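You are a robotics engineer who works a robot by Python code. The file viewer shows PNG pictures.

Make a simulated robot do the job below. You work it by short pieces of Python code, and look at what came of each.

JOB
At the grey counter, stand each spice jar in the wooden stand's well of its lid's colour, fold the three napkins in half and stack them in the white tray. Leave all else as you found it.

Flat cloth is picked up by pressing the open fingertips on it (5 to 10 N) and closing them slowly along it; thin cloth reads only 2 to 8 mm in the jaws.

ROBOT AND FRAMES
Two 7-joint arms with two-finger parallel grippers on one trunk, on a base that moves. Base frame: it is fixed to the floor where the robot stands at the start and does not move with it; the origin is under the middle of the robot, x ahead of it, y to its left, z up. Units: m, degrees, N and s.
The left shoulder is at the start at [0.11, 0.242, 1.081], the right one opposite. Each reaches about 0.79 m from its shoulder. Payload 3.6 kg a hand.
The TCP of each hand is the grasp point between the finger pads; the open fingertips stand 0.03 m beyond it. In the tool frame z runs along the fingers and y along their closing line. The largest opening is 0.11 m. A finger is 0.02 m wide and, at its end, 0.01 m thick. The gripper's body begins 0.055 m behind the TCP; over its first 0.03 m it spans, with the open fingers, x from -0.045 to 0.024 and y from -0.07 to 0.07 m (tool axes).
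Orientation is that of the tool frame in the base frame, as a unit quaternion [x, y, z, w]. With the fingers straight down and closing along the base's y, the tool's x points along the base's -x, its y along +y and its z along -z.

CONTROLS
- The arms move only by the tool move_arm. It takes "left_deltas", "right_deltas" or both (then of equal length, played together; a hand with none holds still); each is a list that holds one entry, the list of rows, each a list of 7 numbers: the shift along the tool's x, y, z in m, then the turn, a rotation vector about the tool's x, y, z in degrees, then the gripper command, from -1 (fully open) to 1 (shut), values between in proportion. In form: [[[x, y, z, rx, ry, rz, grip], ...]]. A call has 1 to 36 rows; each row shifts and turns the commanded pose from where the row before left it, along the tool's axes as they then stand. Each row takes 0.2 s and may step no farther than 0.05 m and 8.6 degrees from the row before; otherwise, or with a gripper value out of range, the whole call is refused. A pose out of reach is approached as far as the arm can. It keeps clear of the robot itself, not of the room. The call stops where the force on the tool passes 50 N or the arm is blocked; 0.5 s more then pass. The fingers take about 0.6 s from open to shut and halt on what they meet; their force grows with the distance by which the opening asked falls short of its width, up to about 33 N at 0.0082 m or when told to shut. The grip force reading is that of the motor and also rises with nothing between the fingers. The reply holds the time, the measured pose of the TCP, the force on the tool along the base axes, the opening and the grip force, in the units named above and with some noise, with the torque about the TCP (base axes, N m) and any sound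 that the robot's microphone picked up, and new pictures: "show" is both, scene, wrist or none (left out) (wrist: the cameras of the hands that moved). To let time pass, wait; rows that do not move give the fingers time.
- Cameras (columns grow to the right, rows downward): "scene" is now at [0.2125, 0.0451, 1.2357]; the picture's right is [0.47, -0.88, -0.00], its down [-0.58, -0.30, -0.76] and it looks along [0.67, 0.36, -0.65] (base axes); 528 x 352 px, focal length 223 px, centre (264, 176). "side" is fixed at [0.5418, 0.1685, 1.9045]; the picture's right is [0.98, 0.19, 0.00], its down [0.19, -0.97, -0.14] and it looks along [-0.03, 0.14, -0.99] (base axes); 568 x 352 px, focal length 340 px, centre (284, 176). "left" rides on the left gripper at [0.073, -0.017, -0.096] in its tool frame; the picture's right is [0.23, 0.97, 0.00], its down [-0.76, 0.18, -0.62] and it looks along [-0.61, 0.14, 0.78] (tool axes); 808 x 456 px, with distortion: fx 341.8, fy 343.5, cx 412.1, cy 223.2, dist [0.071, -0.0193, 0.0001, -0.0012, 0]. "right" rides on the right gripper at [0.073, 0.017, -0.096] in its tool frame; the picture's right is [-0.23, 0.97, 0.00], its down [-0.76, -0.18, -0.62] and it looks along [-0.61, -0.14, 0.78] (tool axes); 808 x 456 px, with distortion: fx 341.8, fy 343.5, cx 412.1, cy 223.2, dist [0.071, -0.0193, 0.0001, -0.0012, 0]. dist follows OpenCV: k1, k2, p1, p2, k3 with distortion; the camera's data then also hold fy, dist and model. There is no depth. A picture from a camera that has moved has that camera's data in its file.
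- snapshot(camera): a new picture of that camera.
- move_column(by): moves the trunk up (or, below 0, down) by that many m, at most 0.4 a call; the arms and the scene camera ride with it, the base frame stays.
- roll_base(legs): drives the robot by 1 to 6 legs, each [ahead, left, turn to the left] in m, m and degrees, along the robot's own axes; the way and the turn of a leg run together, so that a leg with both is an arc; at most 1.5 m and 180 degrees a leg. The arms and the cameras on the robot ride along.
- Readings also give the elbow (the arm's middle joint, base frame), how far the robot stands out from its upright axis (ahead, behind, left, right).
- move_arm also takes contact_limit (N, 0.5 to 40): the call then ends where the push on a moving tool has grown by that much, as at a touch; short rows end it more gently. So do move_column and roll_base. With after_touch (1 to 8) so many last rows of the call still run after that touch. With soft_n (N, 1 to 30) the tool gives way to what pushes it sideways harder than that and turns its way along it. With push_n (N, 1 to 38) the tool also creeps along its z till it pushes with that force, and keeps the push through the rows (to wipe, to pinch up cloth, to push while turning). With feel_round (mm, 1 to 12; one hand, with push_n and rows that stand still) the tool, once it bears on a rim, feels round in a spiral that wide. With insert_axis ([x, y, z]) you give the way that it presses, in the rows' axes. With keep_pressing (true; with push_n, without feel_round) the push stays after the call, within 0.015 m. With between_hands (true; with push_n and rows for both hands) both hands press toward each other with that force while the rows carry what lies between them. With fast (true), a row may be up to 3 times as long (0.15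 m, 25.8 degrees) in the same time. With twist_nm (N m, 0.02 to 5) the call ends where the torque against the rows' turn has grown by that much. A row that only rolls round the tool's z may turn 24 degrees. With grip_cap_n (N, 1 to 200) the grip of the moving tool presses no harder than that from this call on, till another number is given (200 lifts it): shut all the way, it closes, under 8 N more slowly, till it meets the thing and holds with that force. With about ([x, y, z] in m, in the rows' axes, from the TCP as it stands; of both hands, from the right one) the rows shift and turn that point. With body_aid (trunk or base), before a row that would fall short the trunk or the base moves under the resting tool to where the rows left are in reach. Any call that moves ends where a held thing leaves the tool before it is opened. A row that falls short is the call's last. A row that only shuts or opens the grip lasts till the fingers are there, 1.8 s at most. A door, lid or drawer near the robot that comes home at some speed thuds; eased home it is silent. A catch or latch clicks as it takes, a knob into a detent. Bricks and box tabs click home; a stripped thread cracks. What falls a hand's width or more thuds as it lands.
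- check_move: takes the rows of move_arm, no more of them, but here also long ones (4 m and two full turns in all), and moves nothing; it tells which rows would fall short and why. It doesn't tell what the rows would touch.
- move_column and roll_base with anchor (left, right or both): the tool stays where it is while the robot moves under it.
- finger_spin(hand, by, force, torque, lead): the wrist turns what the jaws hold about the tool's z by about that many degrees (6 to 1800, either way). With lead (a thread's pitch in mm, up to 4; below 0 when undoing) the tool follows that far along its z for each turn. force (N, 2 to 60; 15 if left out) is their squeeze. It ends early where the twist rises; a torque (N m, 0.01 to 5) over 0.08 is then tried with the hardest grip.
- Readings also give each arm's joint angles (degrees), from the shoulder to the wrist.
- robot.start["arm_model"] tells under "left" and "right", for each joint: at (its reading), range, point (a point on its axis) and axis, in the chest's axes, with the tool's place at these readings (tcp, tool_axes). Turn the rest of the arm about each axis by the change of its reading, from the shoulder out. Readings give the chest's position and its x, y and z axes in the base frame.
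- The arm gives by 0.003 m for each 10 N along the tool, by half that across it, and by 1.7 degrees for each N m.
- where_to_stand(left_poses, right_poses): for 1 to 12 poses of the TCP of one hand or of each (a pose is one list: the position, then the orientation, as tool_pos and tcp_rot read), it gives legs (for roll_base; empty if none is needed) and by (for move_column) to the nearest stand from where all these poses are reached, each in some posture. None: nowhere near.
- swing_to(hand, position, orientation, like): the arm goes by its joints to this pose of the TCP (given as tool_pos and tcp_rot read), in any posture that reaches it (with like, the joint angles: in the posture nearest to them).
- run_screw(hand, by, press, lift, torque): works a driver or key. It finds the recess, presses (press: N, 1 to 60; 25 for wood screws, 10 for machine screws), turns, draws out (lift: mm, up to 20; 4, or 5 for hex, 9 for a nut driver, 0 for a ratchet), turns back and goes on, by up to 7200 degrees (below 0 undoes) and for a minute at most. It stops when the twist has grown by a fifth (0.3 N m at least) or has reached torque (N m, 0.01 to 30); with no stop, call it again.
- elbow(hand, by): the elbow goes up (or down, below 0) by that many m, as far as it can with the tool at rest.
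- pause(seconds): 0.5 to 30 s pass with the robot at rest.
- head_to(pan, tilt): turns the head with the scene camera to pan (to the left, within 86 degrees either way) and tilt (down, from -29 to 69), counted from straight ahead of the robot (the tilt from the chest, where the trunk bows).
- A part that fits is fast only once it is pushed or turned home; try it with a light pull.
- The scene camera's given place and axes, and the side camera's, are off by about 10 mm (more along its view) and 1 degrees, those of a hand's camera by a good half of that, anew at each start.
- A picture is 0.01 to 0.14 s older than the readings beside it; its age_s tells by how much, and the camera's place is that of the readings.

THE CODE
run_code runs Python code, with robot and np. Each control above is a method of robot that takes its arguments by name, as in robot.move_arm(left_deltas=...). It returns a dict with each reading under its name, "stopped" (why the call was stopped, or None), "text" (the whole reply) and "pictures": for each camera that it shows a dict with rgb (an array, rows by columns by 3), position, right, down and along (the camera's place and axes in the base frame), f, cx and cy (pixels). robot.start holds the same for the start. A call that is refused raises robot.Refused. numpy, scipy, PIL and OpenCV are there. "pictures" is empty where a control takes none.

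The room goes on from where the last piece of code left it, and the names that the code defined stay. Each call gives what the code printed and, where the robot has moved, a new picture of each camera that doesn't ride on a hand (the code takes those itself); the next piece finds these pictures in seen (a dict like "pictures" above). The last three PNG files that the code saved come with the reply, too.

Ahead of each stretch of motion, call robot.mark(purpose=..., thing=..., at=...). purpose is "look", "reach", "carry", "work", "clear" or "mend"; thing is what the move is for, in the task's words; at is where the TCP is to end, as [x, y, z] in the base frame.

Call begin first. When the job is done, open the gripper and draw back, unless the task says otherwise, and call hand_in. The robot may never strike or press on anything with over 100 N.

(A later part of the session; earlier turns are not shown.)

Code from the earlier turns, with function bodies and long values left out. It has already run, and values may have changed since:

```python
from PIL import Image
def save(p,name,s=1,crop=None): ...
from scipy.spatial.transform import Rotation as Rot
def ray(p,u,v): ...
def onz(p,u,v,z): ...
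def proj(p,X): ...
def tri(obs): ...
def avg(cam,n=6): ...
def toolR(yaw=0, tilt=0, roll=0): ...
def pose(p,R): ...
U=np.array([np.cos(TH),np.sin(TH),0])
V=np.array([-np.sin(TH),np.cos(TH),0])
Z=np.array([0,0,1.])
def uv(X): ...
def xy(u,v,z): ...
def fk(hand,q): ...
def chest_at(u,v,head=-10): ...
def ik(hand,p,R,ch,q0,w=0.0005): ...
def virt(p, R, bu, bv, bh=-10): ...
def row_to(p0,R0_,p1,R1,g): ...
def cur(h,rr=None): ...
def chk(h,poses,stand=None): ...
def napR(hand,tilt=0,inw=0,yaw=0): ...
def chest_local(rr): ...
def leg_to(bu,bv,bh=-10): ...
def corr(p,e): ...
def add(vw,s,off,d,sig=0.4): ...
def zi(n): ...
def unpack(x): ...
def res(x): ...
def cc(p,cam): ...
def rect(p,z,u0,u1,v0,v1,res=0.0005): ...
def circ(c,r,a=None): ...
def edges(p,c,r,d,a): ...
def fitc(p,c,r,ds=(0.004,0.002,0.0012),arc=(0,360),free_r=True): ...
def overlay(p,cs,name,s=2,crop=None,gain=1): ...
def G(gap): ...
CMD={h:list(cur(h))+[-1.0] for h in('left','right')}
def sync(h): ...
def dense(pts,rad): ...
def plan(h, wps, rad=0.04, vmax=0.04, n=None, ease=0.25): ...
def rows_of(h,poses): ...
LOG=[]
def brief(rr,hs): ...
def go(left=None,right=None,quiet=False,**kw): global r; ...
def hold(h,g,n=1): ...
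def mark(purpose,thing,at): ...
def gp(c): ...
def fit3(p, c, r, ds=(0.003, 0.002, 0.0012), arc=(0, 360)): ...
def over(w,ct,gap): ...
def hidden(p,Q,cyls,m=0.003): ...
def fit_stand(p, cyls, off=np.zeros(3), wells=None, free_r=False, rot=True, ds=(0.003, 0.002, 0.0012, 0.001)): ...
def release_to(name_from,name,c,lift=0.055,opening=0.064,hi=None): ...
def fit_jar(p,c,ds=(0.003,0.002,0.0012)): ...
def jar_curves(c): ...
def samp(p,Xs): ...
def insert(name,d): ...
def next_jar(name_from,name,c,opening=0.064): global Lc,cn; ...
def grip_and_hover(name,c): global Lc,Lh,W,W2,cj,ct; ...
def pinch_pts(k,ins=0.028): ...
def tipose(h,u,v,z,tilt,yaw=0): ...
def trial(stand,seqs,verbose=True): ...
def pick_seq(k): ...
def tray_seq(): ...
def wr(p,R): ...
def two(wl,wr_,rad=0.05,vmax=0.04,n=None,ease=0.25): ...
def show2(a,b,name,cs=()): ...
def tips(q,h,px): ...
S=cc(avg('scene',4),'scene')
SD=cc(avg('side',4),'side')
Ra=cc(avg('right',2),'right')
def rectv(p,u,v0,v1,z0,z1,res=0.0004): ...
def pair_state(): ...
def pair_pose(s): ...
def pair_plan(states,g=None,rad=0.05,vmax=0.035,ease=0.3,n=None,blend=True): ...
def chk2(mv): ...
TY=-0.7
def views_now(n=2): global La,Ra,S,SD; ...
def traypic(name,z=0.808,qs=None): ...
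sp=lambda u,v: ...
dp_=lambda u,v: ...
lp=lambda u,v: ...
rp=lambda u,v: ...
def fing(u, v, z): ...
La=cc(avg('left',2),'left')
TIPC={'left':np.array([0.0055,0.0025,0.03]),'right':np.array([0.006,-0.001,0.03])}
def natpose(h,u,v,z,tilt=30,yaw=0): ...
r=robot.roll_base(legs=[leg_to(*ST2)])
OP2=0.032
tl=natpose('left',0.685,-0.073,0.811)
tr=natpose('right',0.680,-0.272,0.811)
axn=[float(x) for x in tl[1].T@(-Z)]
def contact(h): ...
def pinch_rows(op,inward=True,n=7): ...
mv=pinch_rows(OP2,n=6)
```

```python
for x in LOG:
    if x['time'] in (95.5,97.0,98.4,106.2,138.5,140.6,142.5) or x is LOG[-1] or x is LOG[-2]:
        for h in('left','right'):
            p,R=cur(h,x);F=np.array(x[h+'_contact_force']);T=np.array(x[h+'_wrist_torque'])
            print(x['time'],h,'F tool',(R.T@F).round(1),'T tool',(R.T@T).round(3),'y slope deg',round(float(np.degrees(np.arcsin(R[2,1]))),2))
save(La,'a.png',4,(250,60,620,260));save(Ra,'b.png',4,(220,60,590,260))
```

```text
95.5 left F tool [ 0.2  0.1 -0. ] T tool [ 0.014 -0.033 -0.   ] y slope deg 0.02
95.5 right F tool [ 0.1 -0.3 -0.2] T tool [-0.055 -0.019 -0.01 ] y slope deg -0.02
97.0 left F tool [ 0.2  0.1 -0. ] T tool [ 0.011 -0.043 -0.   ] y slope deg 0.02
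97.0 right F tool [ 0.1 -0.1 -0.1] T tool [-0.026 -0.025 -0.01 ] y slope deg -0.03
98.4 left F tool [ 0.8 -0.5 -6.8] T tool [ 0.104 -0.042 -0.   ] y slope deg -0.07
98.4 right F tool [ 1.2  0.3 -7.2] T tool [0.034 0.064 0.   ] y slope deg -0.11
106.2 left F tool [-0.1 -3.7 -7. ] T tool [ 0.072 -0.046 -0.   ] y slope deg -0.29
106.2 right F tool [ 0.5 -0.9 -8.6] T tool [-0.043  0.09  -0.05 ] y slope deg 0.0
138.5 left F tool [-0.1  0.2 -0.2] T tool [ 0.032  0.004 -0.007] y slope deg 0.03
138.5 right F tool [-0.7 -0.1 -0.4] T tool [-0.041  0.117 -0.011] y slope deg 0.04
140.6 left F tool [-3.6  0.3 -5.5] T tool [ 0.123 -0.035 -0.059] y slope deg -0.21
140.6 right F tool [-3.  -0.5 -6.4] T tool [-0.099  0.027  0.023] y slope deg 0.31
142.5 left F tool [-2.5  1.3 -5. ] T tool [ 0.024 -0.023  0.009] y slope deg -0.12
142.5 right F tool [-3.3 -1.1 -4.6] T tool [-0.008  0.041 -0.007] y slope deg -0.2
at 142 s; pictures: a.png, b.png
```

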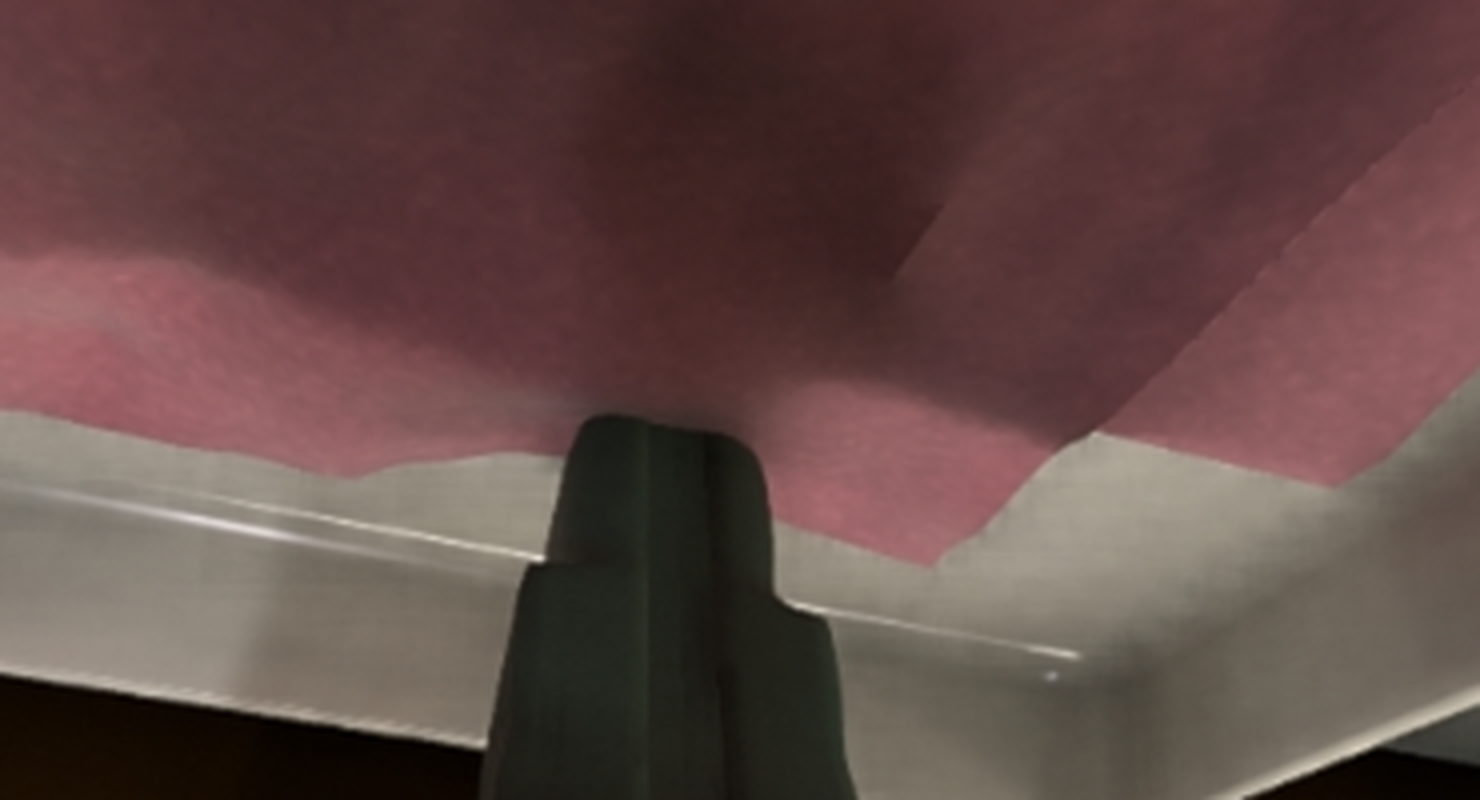

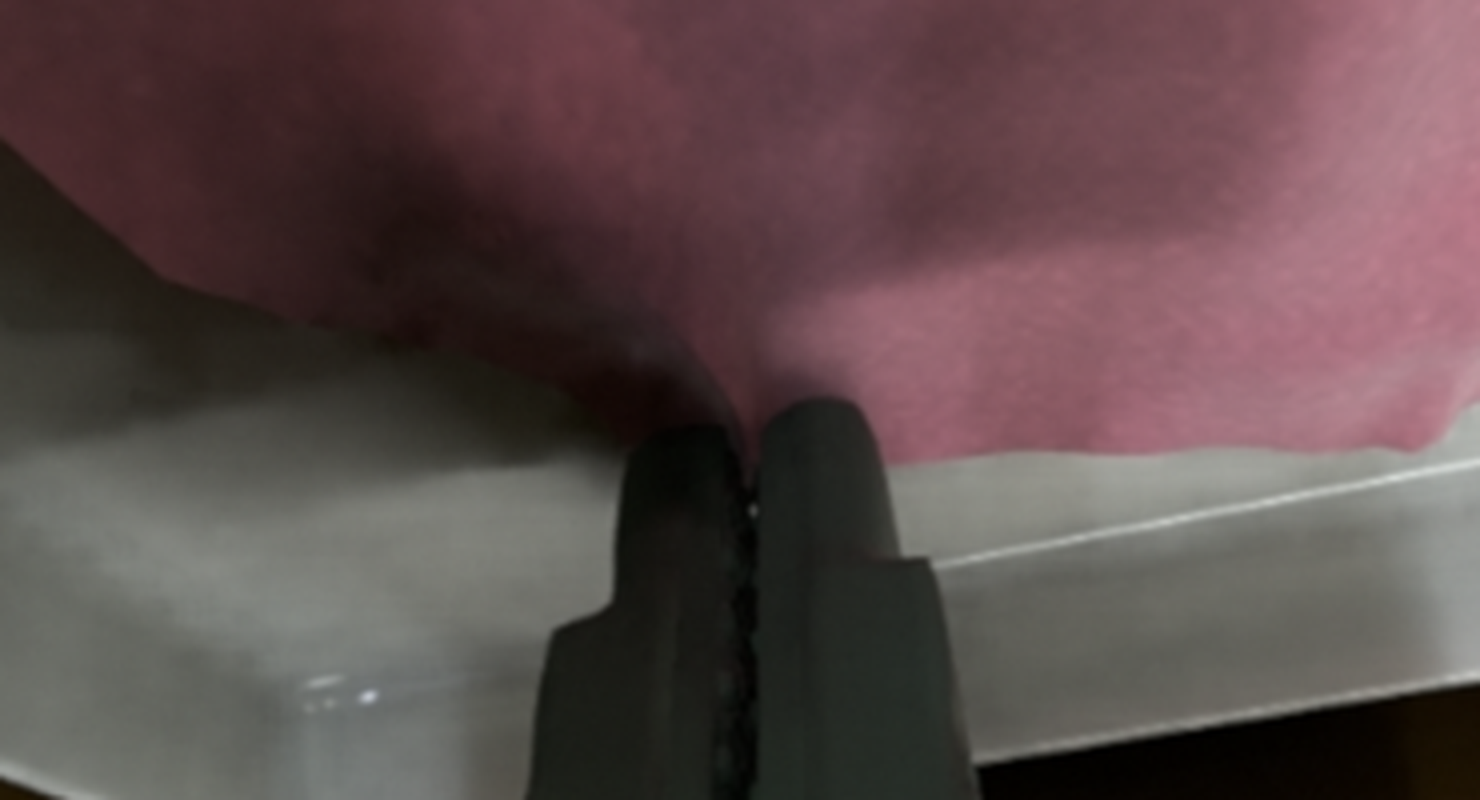

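```python
for z in (0.8095,0.813): print(uv(onz(La,483,201.75,z)),uv(onz(La,583,181.5,z)),uv(onz(La,523.5,168,z)))
def load_y(h,ref,rr=None):
    rr=rr or r;p,R=cur(h,rr);R0_=cur(h,ref)[1]
    F=R.T@np.array(rr[h+'_contact_force'])-R0_.T@np.array(ref[h+'_contact_force']);T=R.T@np.array(rr[h+'_wrist_torque'])-R0_.T@np.array(ref[h+'_wrist_torque'])
    n=R.T@Z;a=np.cross(n,[0,1,0]);a/=np.linalg.norm(a)
    Tc=T-np.cross([0.005 if abs(n[0])>0.2 else 0,0,0.03],F)
    return float(Tc@a/(np.cross([0,1,0],F)@a)),float(F@n)
print(load_y('left',[x for x in LOG if x['time']==138.5][0],[x for x in LOG if x['time']==140.6][0]),load_y('left',[x for x in LOG if x['time']==97.0][0],[x for x in LOG if x['time']==98.4][0]),load_y('right',[x for x in LOG if x['time']==97.0][0],[x for x in LOG if x['time']==98.4][0]))
Tn=uv(onz(La,483,201.75,0.8095))
Rl=Rot.from_rotvec(U*np.radians(-0.3)).as_matrix()@toolR(-10,30);print('outer finger lower by',-Rl[2,1]*0.042)
def at(h,u,v,z,R): return xy(u,v,z)-R@TIPC[h]
vc=Tn[1]-0.008-0.021
p0=CMD['left'][0]
mark('mend','pink napkin',at('left',0.684,vc,0.809,Rl))
go(left=[(p0+0.009*Z,Rl,1.0),(at('left',0.684,vc,0.820,Rl),Rl,G(OP2)),(at('left',0.684,vc,0.819,Rl),Rl,G(OP2)),(at('left',0.684,vc,0.817,Rl),Rl,G(OP2)),(at('left',0.684,vc,0.813,Rl),Rl,G(OP2))])
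ref=r
go(left=hold('left',G(OP2),7),push_n=7,insert_axis=axn)
print(contact('left'),load_y('left',ref))
La=cc(avg('left',2),'left');save(La,'a.png',4,(250,60,620,260))
```

```text
[ 0.7043 -0.0521  0.8095] [ 0.6708 -0.0234  0.8095] [ 0.6701 -0.0493  0.8095]
[ 0.6976 -0.0547  0.813 ] [ 0.6658 -0.0273  0.813 ] [ 0.6651 -0.052   0.813 ]
(-0.01699906139375133, 6.400909806393225) (-0.01116614260547194, 6.799815977372469) (-0.009949127272418513, 7.099971209340181)
outer finger lower by 0.00021991048091962235
t 143.7 stopped: None
  left uvz [ 0.674  -0.0838  0.8393] err [ 0.0002 -0.0004 -0.0024] 0.3 F [-0.1, 0.1, 0.2] gap 0.032 gf 0.0 elb [0.451 0.177 0.998] q [58, -6, -57, 61, 41, -101, 98]
  ! left joints allow a turn about the tool's z of: [290.0, -90.0]
t 145.3 stopped: None
  left uvz [ 0.6738 -0.0842  0.8381] err [-0.     -0.0007 -0.0036] 0.5 F [-0.2, 1.3, 7.1] gap 0.0318 gf 0.1 elb [0.45  0.177 0.998] q [58, -6, -57, 61, 40, -100, 98]
  ! left joints allow a turn about the tool's z of: [290.0, -90.0]
[ 0.6842 -0.0819  0.8094] (-0.013825966550148493, 6.900829677869608)
at 145 s; pictures: scene, side, a.png
```

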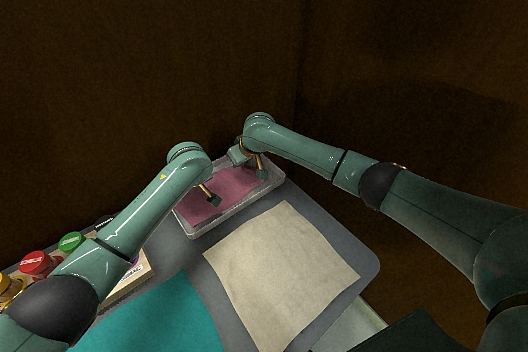

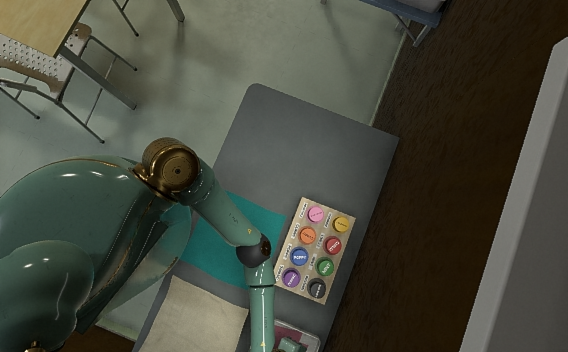

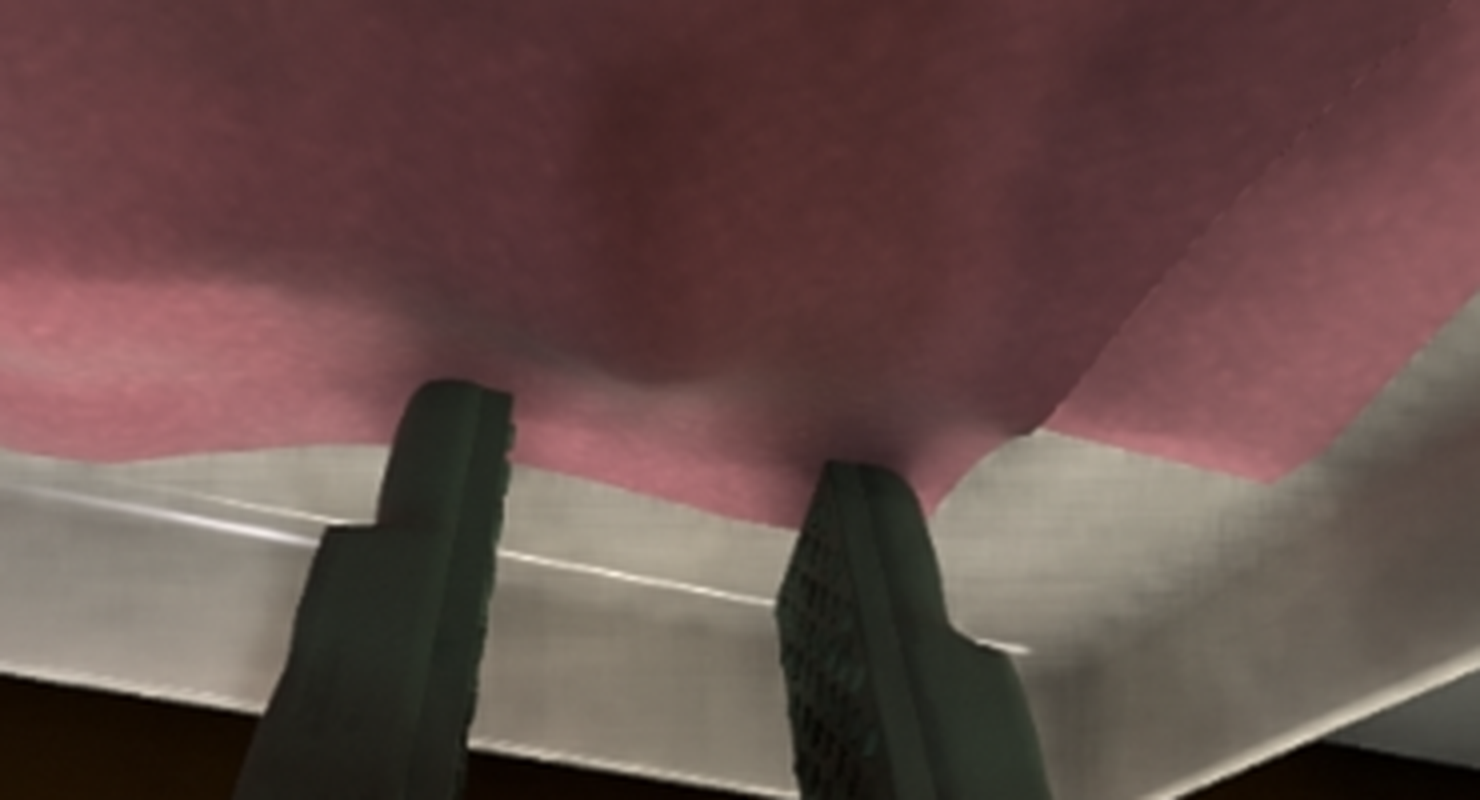

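```python
def rolled(h,deg,axis):
    p,R=CMD[h][:2];c=p+R@np.array([0,0,0.03]);Q=Rot.from_rotvec(np.array(axis)*np.radians(deg)).as_matrix()
    return (c+Q@(p-c),Q@R,CMD[h][2])
a=rolled('left',-0.6,U)
go(left=[a]*4,push_n=7,insert_axis=axn)
print(contact('left'),load_y('left',ref),np.degrees(np.arcsin(cur('left')[1][2,1])))
```

```text
t 146.3 stopped: None
  left uvz [ 0.6736 -0.0838  0.8381] err [-0.0002  0.0001  0.    ] 0.2 F [1.1, -0.3, 7.2] gap 0.032 gf 0.0 elb [0.451 0.179 0.996] q [58, -6, -57, 62, 40, -100, 98]
  ! left joints allow a turn about the tool's z of: [290.0, -90.0]
[ 0.6839 -0.0817  0.8094] (0.008554757015388033, 7.0011614439106085) -0.8435032677130176
at 146 s; pictures: scene, side
```

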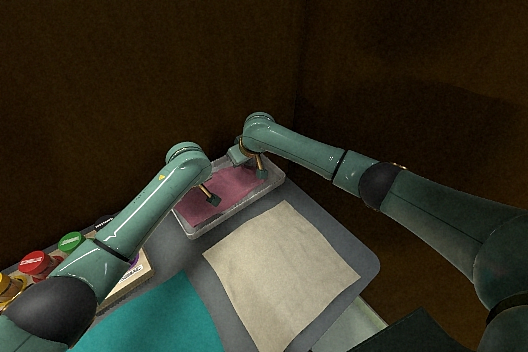

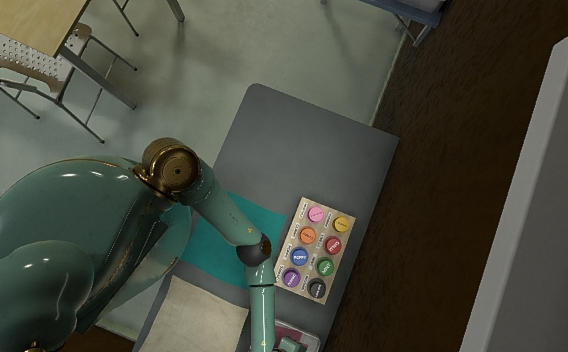

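```python
p,R=CMD['left'][:2];n=7
ps=[(p-V*0.009*i/n,R,G(OP2*(1-i/n))) for i in range(1,n+1)];ps+=[ps[-1]]*2
go(left=ps,push_n=7,insert_axis=axn)
print(contact('left'))
La=cc(avg('left',2),'left');save(La,'a.png',4,(250,60,620,260))
```

```text
t 148.3 stopped: None
  left uvz [ 0.6736 -0.0922  0.8383] err [0.0001 0.0006 0.0002] 0.2 F [0.0, 1.1, 7.1] gap 0.0024 gf 3.9 elb [0.449 0.17  1.001] q [58, -7, -57, 59, 40, -99, 98]
  ! left joints allow a turn about the tool's z of: [280.0, -90.0]
[ 0.6839 -0.0902  0.8095]
at 148 s; pictures: scene, side, a.png
```

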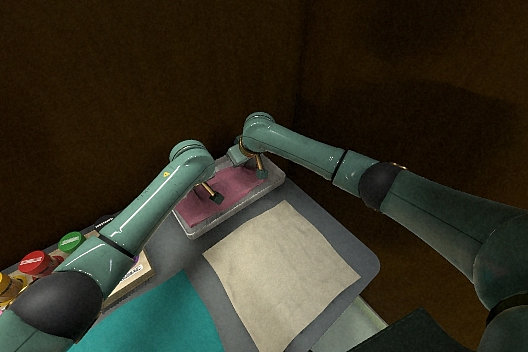

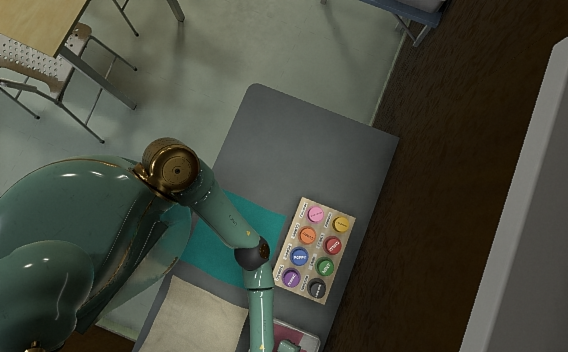

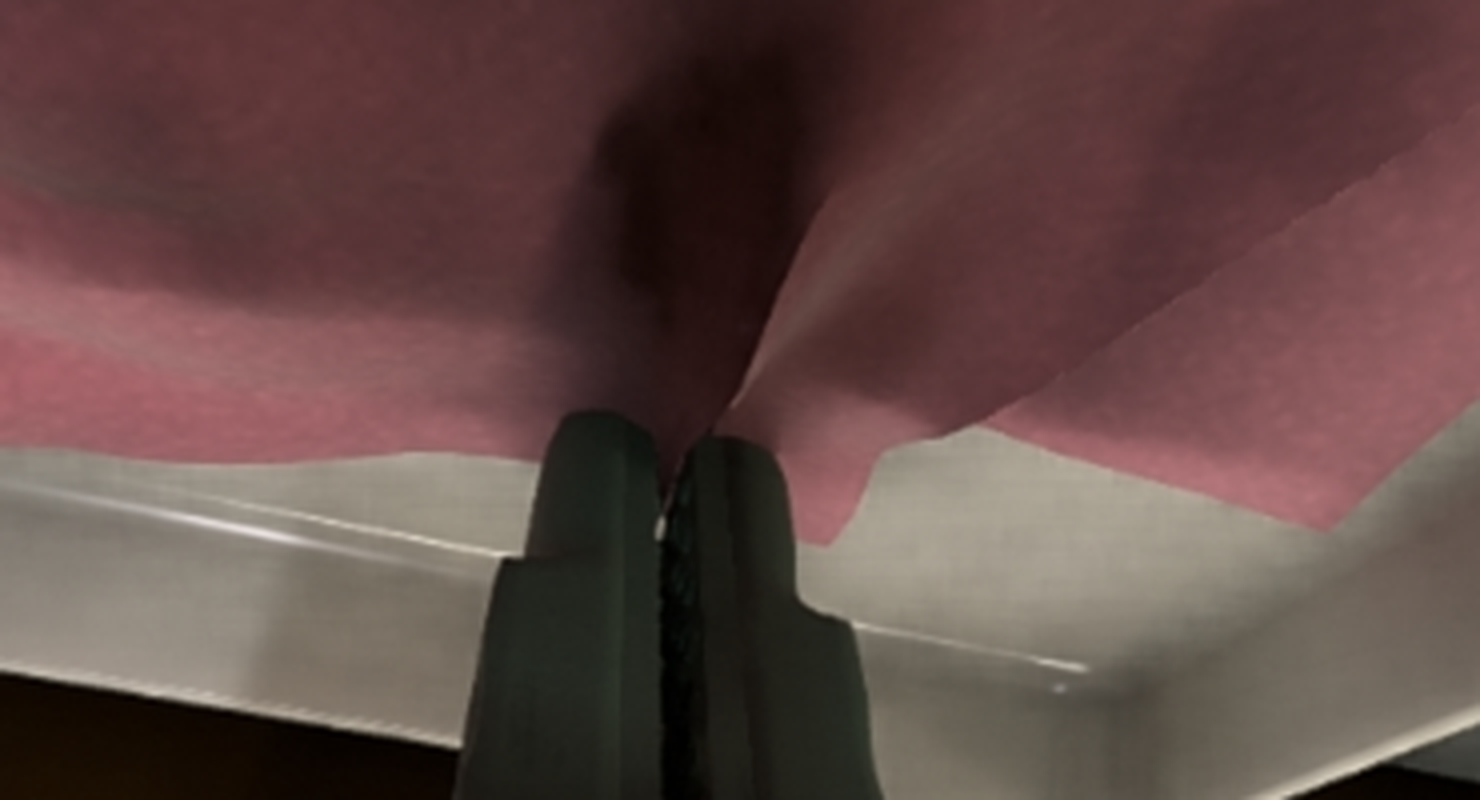

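```python
def cpos(h): return uv(CMD[h][0]+CMD[h][1]@TIPC[h])
def nat_plan(wl,wr_,**k):
    return two([(at('left',*w[:3],w[3] if len(w)>3 else CMD['left'][1]),w[3] if len(w)>3 else None,None) for w in wl],[(at('right',*w[:3],w[3] if len(w)>3 else CMD['right'][1]),w[3] if len(w)>3 else None,None) for w in wr_],**k)
cl,cr=cpos('left'),cpos('right');print(cl,cr)
path=[(-0.008,0.03),(-0.06,0.09)]
mv=nat_plan([cl+[du,0,dz] for du,dz in path],[cr+[du,0,dz] for du,dz in path],rad=0.02,vmax=0.018)
for h in mv: mv[h]=hold(h,1.0)+mv[h]
mark('mend','pink napkin',mv['left'][-1][0])
go(**mv)
views_now(2);show2(La,Ra,'a.png');save(S,'b.png',10,(160,130,300,250));save(SD,'c.png',12,(235,290,335,352))
```

```text
[ 0.6839 -0.0902  0.8095] [ 0.68   -0.2578  0.8084]
t 150.7 stopped: None
  left uvz [ 0.6145 -0.0927  0.9258] err [ 0.0009 -0.0005 -0.0025] 0.3 F [0.2, 0.1, 0.1] gap 0.0022 gf 3.3 elb [0.427 0.163 0.982] q [53, -10, -48, 82, 48, -132, 111]
  right uvz [ 0.6111 -0.257   0.9247] err [ 0.0012 -0.0003 -0.0026] 0.4 F [0.5, 0.1, 0.3] gap 0.0019 gf 32.8 elb [ 0.262 -0.381  1.025] q [58, 35, -50, 98, 72, -96, 59]
  ! left joints allow a turn about the tool's z of: [300.0, -60.0]
  ! right joints allow a turn about the tool's z of: [150.0, -240.0]
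at 151 s; pictures: scene, side, a.png, b.png, c.png
```

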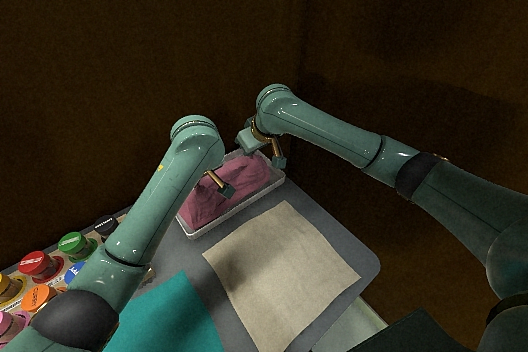

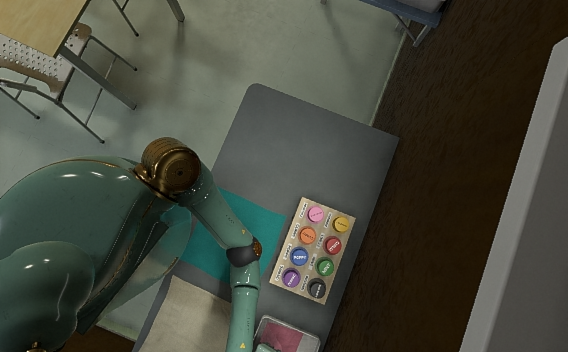

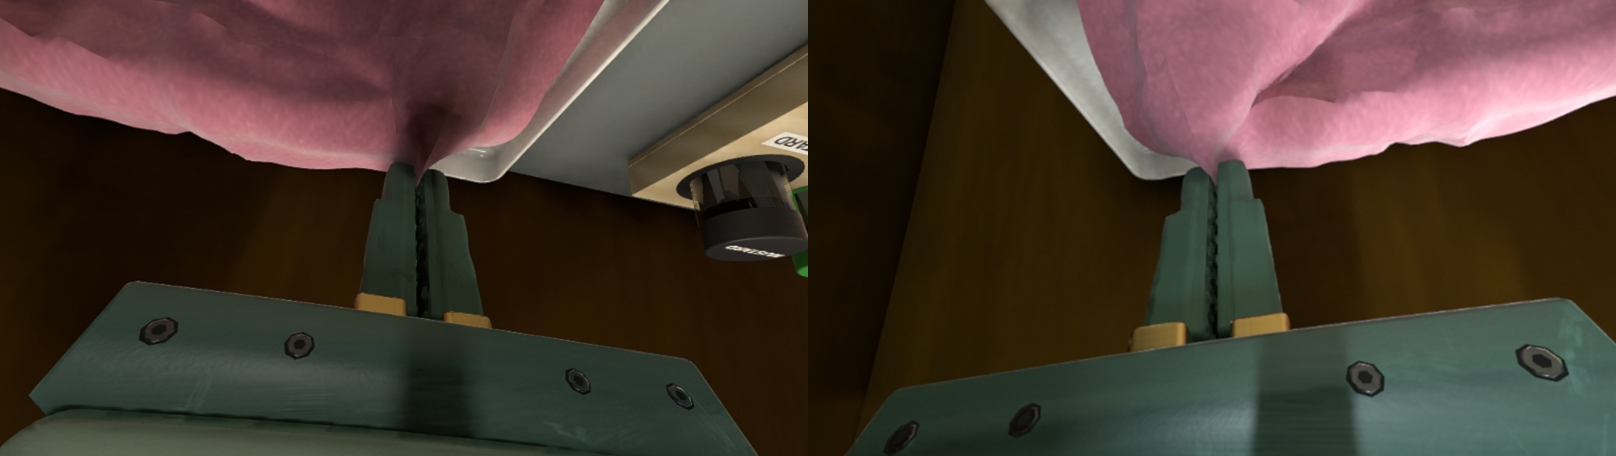

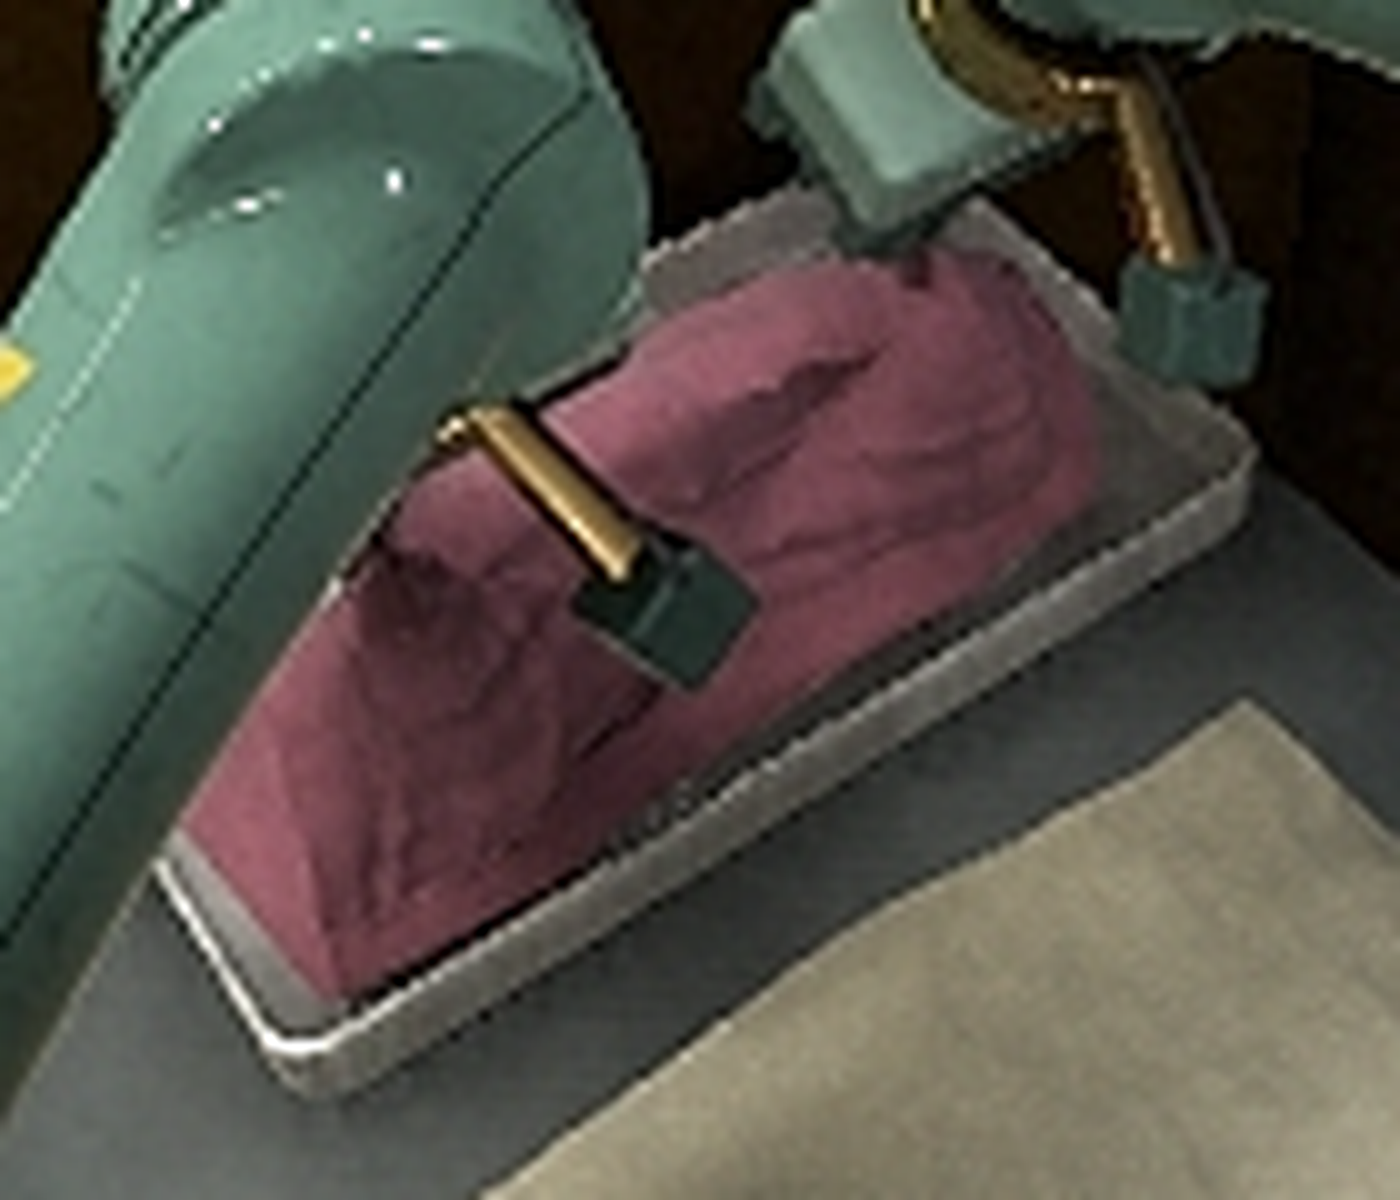

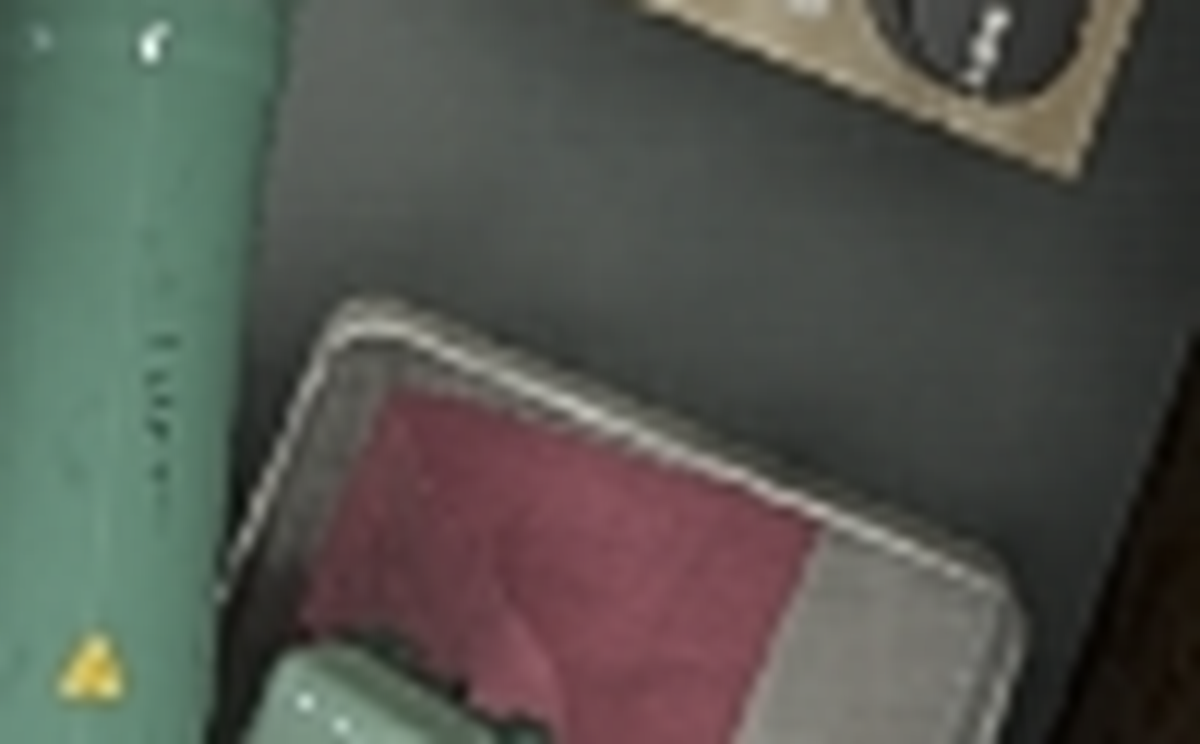

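```python
Rn=toolR(-10+TY,30)
hsn=np.linalg.norm((cl-cr)[:2])/2;print(hsn)
def nat_pair(u,v,z,yaw=TY,hs_=None,tilt=30):
    hs_=hs_ or hsn;a=np.radians(yaw);R=toolR(-10+yaw,tilt)
    return [u-hs_*np.sin(a),v+hs_*np.cos(a),z,R],[u+hs_*np.sin(a),v-hs_*np.cos(a),z,R]
def nat_go(ws,**k):
    w=[nat_pair(*x) for x in ws];return nat_plan([a for a,b in w],[b for a,b in w],**k)
VC=-0.174
mv=nat_go([(0.63,VC,0.97),(0.685,VC,1.075)],rad=0.04,vmax=0.025);print(chk2(mv))
mark('mend','pink napkin',mv['left'][-1][0])
go(**mv)
views_now(3);show2(La,Ra,'a.png');save(S,'b.png',7,(130,50,330,250));save(SD,'c.png',12,(235,290,335,352))
```

```text
0.0838329966741181
every row is in reach
t 153.5 stopped: None
  left uvz [ 0.6773 -0.0934  1.1002] err [ 0.0016 -0.0009 -0.0035] 0.4 F [-0.1, 0.1, 0.1] gap 0.0022 gf 3.8 elb [0.486 0.133 1.111] q [80, -13, -40, 68, 73, -149, 116]
  right uvz [ 0.6767 -0.2572  1.1009] err [ 0.0026 -0.0005 -0.0031] 0.5 F [-0.1, 0.1, 0.2] gap 0.0019 gf 33.1 elb [ 0.345 -0.351  1.13 ] q [84, 24, -49, 80, 92, -115, 63]
  ! left joints allow a turn about the tool's z of: [290.0, -70.0]
  ! right joints allow a turn about the tool's z of: [110.0, -230.0]
at 156 s; pictures: scene, side, a.png, b.png, c.png
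```

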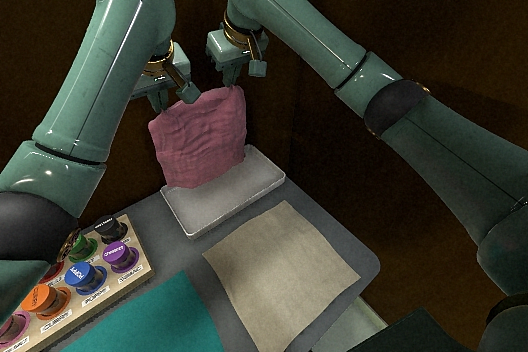

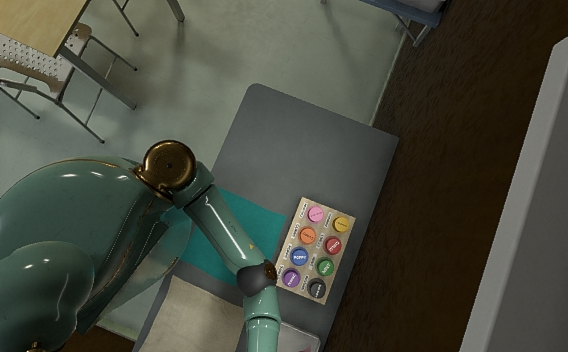

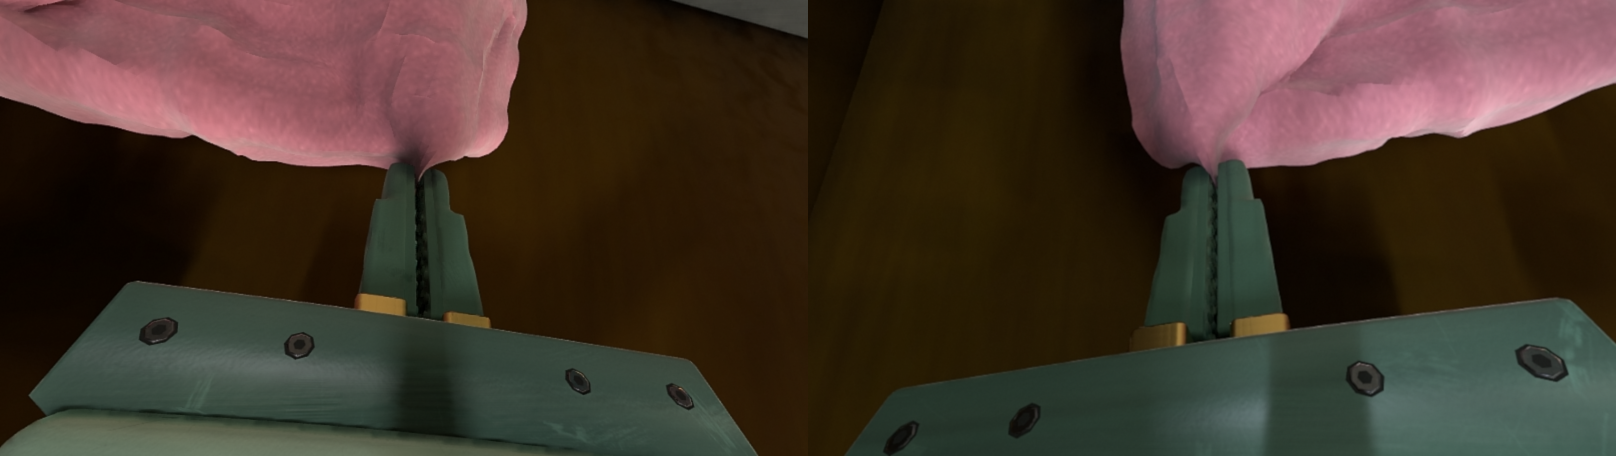

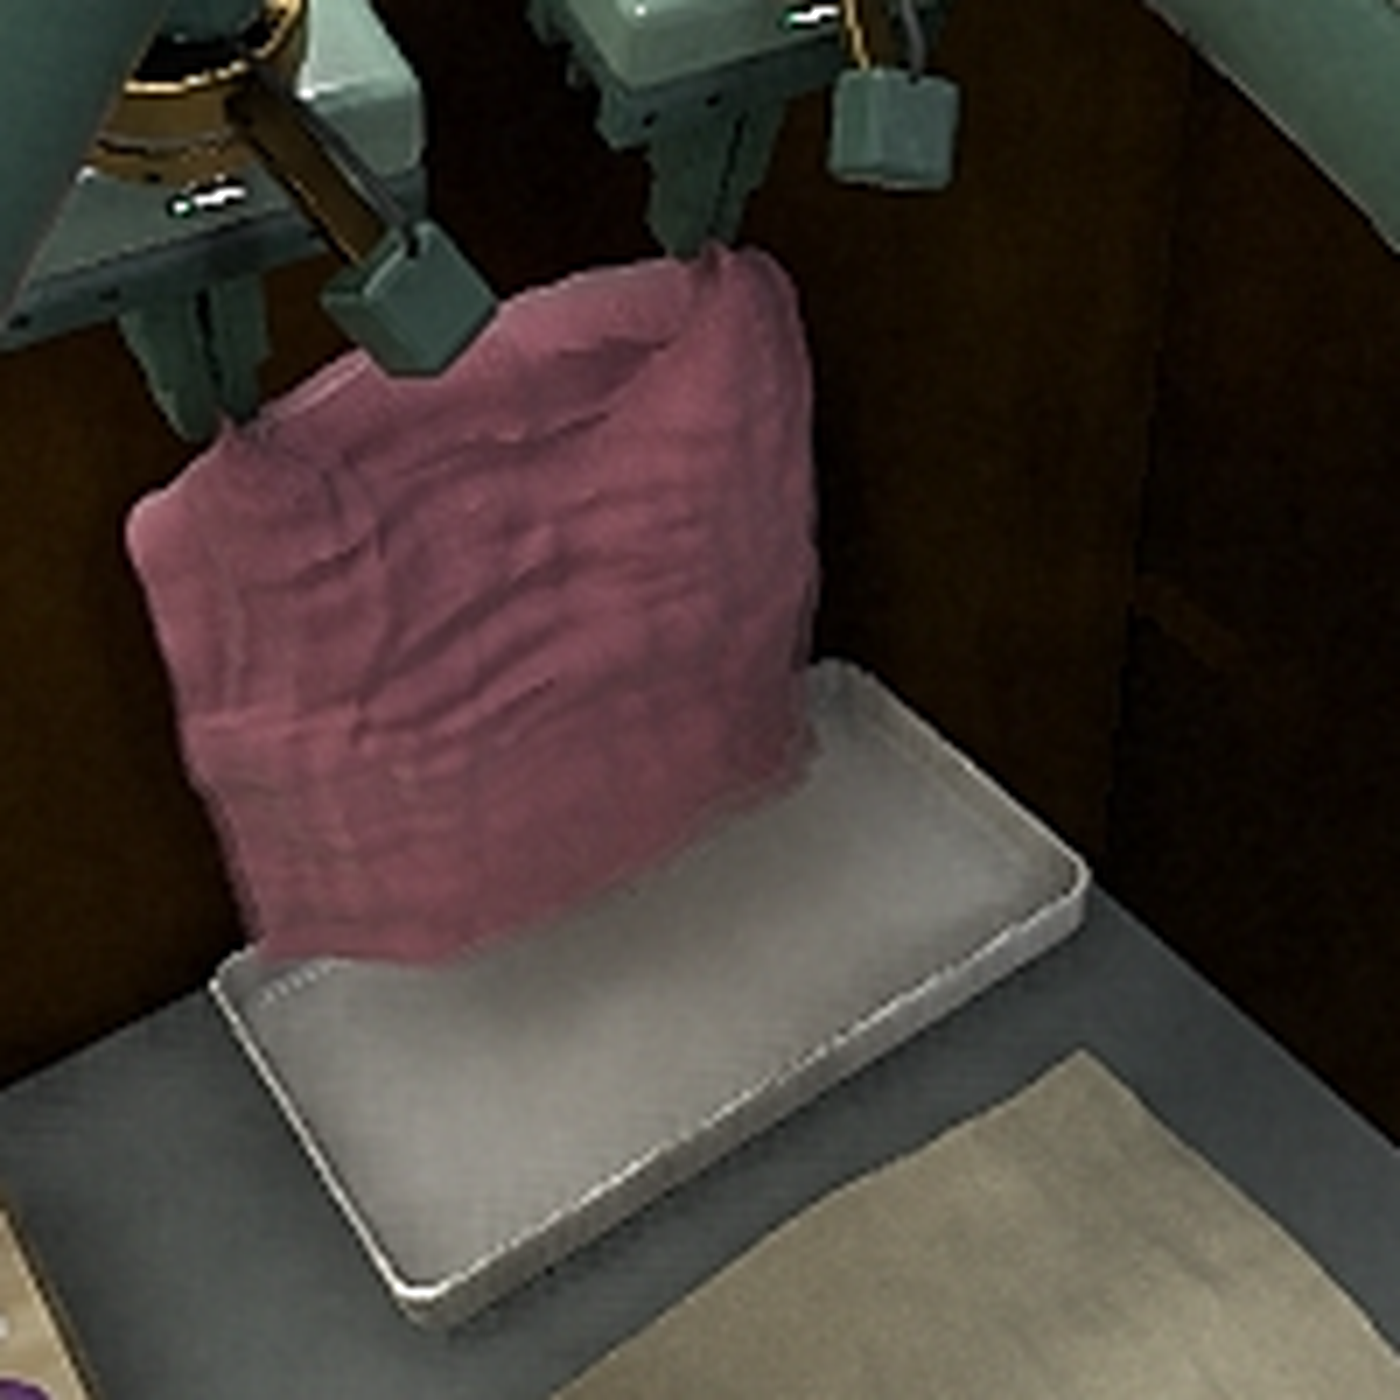

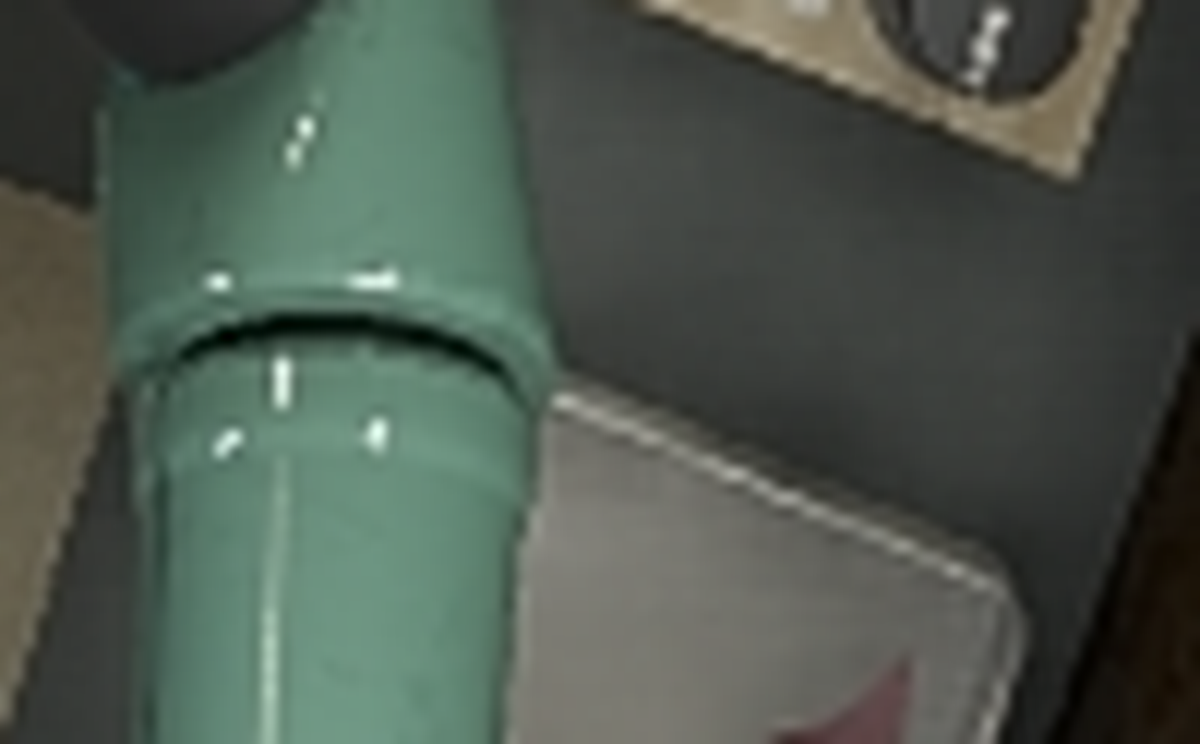

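```python
views_now(4)
save(S,'b.png',7,(130,50,330,250));save(SD,'c.png',12,(235,290,335,352))
a,e=tri([(S,130+258/7,50+962/7),(SD,235+912/12,290+655/12)]);print(uv(a),e)
a,e=tri([(S,130+425/7,50+968/7),(SD,235+775/12,290+738/12)]);print(uv(a),e)
def onu(q,u,v,u0):
    o,d=ray(q,u,v);return uv(o+d*(u0-o@U)/(d@U))
for u,v in[(258,962),(425,968),(550,915),(680,840),(805,780),(822,745),(128,520),(795,270)]:
    print((u,v),[onu(S,130+u/7,50+v/7,u0).round(3).tolist() for u0 in(0.67,0.685,0.70)])
Image.fromarray(rectv(S,0.682,-0.35,0.0,0.78,1.11,0.0005)).save('a.png')
print(contact('left'),contact('right'))
```

```text
[ 0.7025 -0.0295  0.8507] [0.0001, 0.0001]
[ 0.6854 -0.0772  0.8163] [0.0075, 0.0075]
(258, 962) [[0.67, -0.027, 0.884], [0.685, -0.028, 0.869], [0.7, -0.029, 0.853]]
(425, 968) [[0.67, -0.081, 0.838], [0.685, -0.084, 0.821], [0.7, -0.087, 0.803]]
(550, 915) [[0.67, -0.136, 0.829], [0.685, -0.141, 0.812], [0.7, -0.146, 0.794]]
(680, 840) [[0.67, -0.2, 0.831], [0.685, -0.208, 0.814], [0.7, -0.215, 0.797]]
(805, 780) [[0.67, -0.267, 0.826], [0.685, -0.276, 0.809], [0.7, -0.286, 0.791]]
(822, 745) [[0.67, -0.278, 0.841], [0.685, -0.287, 0.824], [0.7, -0.297, 0.808]]
(128, 520) [[0.67, -0.051, 1.065], [0.685, -0.053, 1.056], [0.7, -0.055, 1.047]]
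(795, 270) [[0.67, -0.282, 1.064], [0.685, -0.292, 1.054], [0.7, -0.302, 1.045]]
[ 0.6874 -0.0909  1.0714] [ 0.6864 -0.2581  1.0719]
at 156 s; pictures: b.png, c.png, a.png
```

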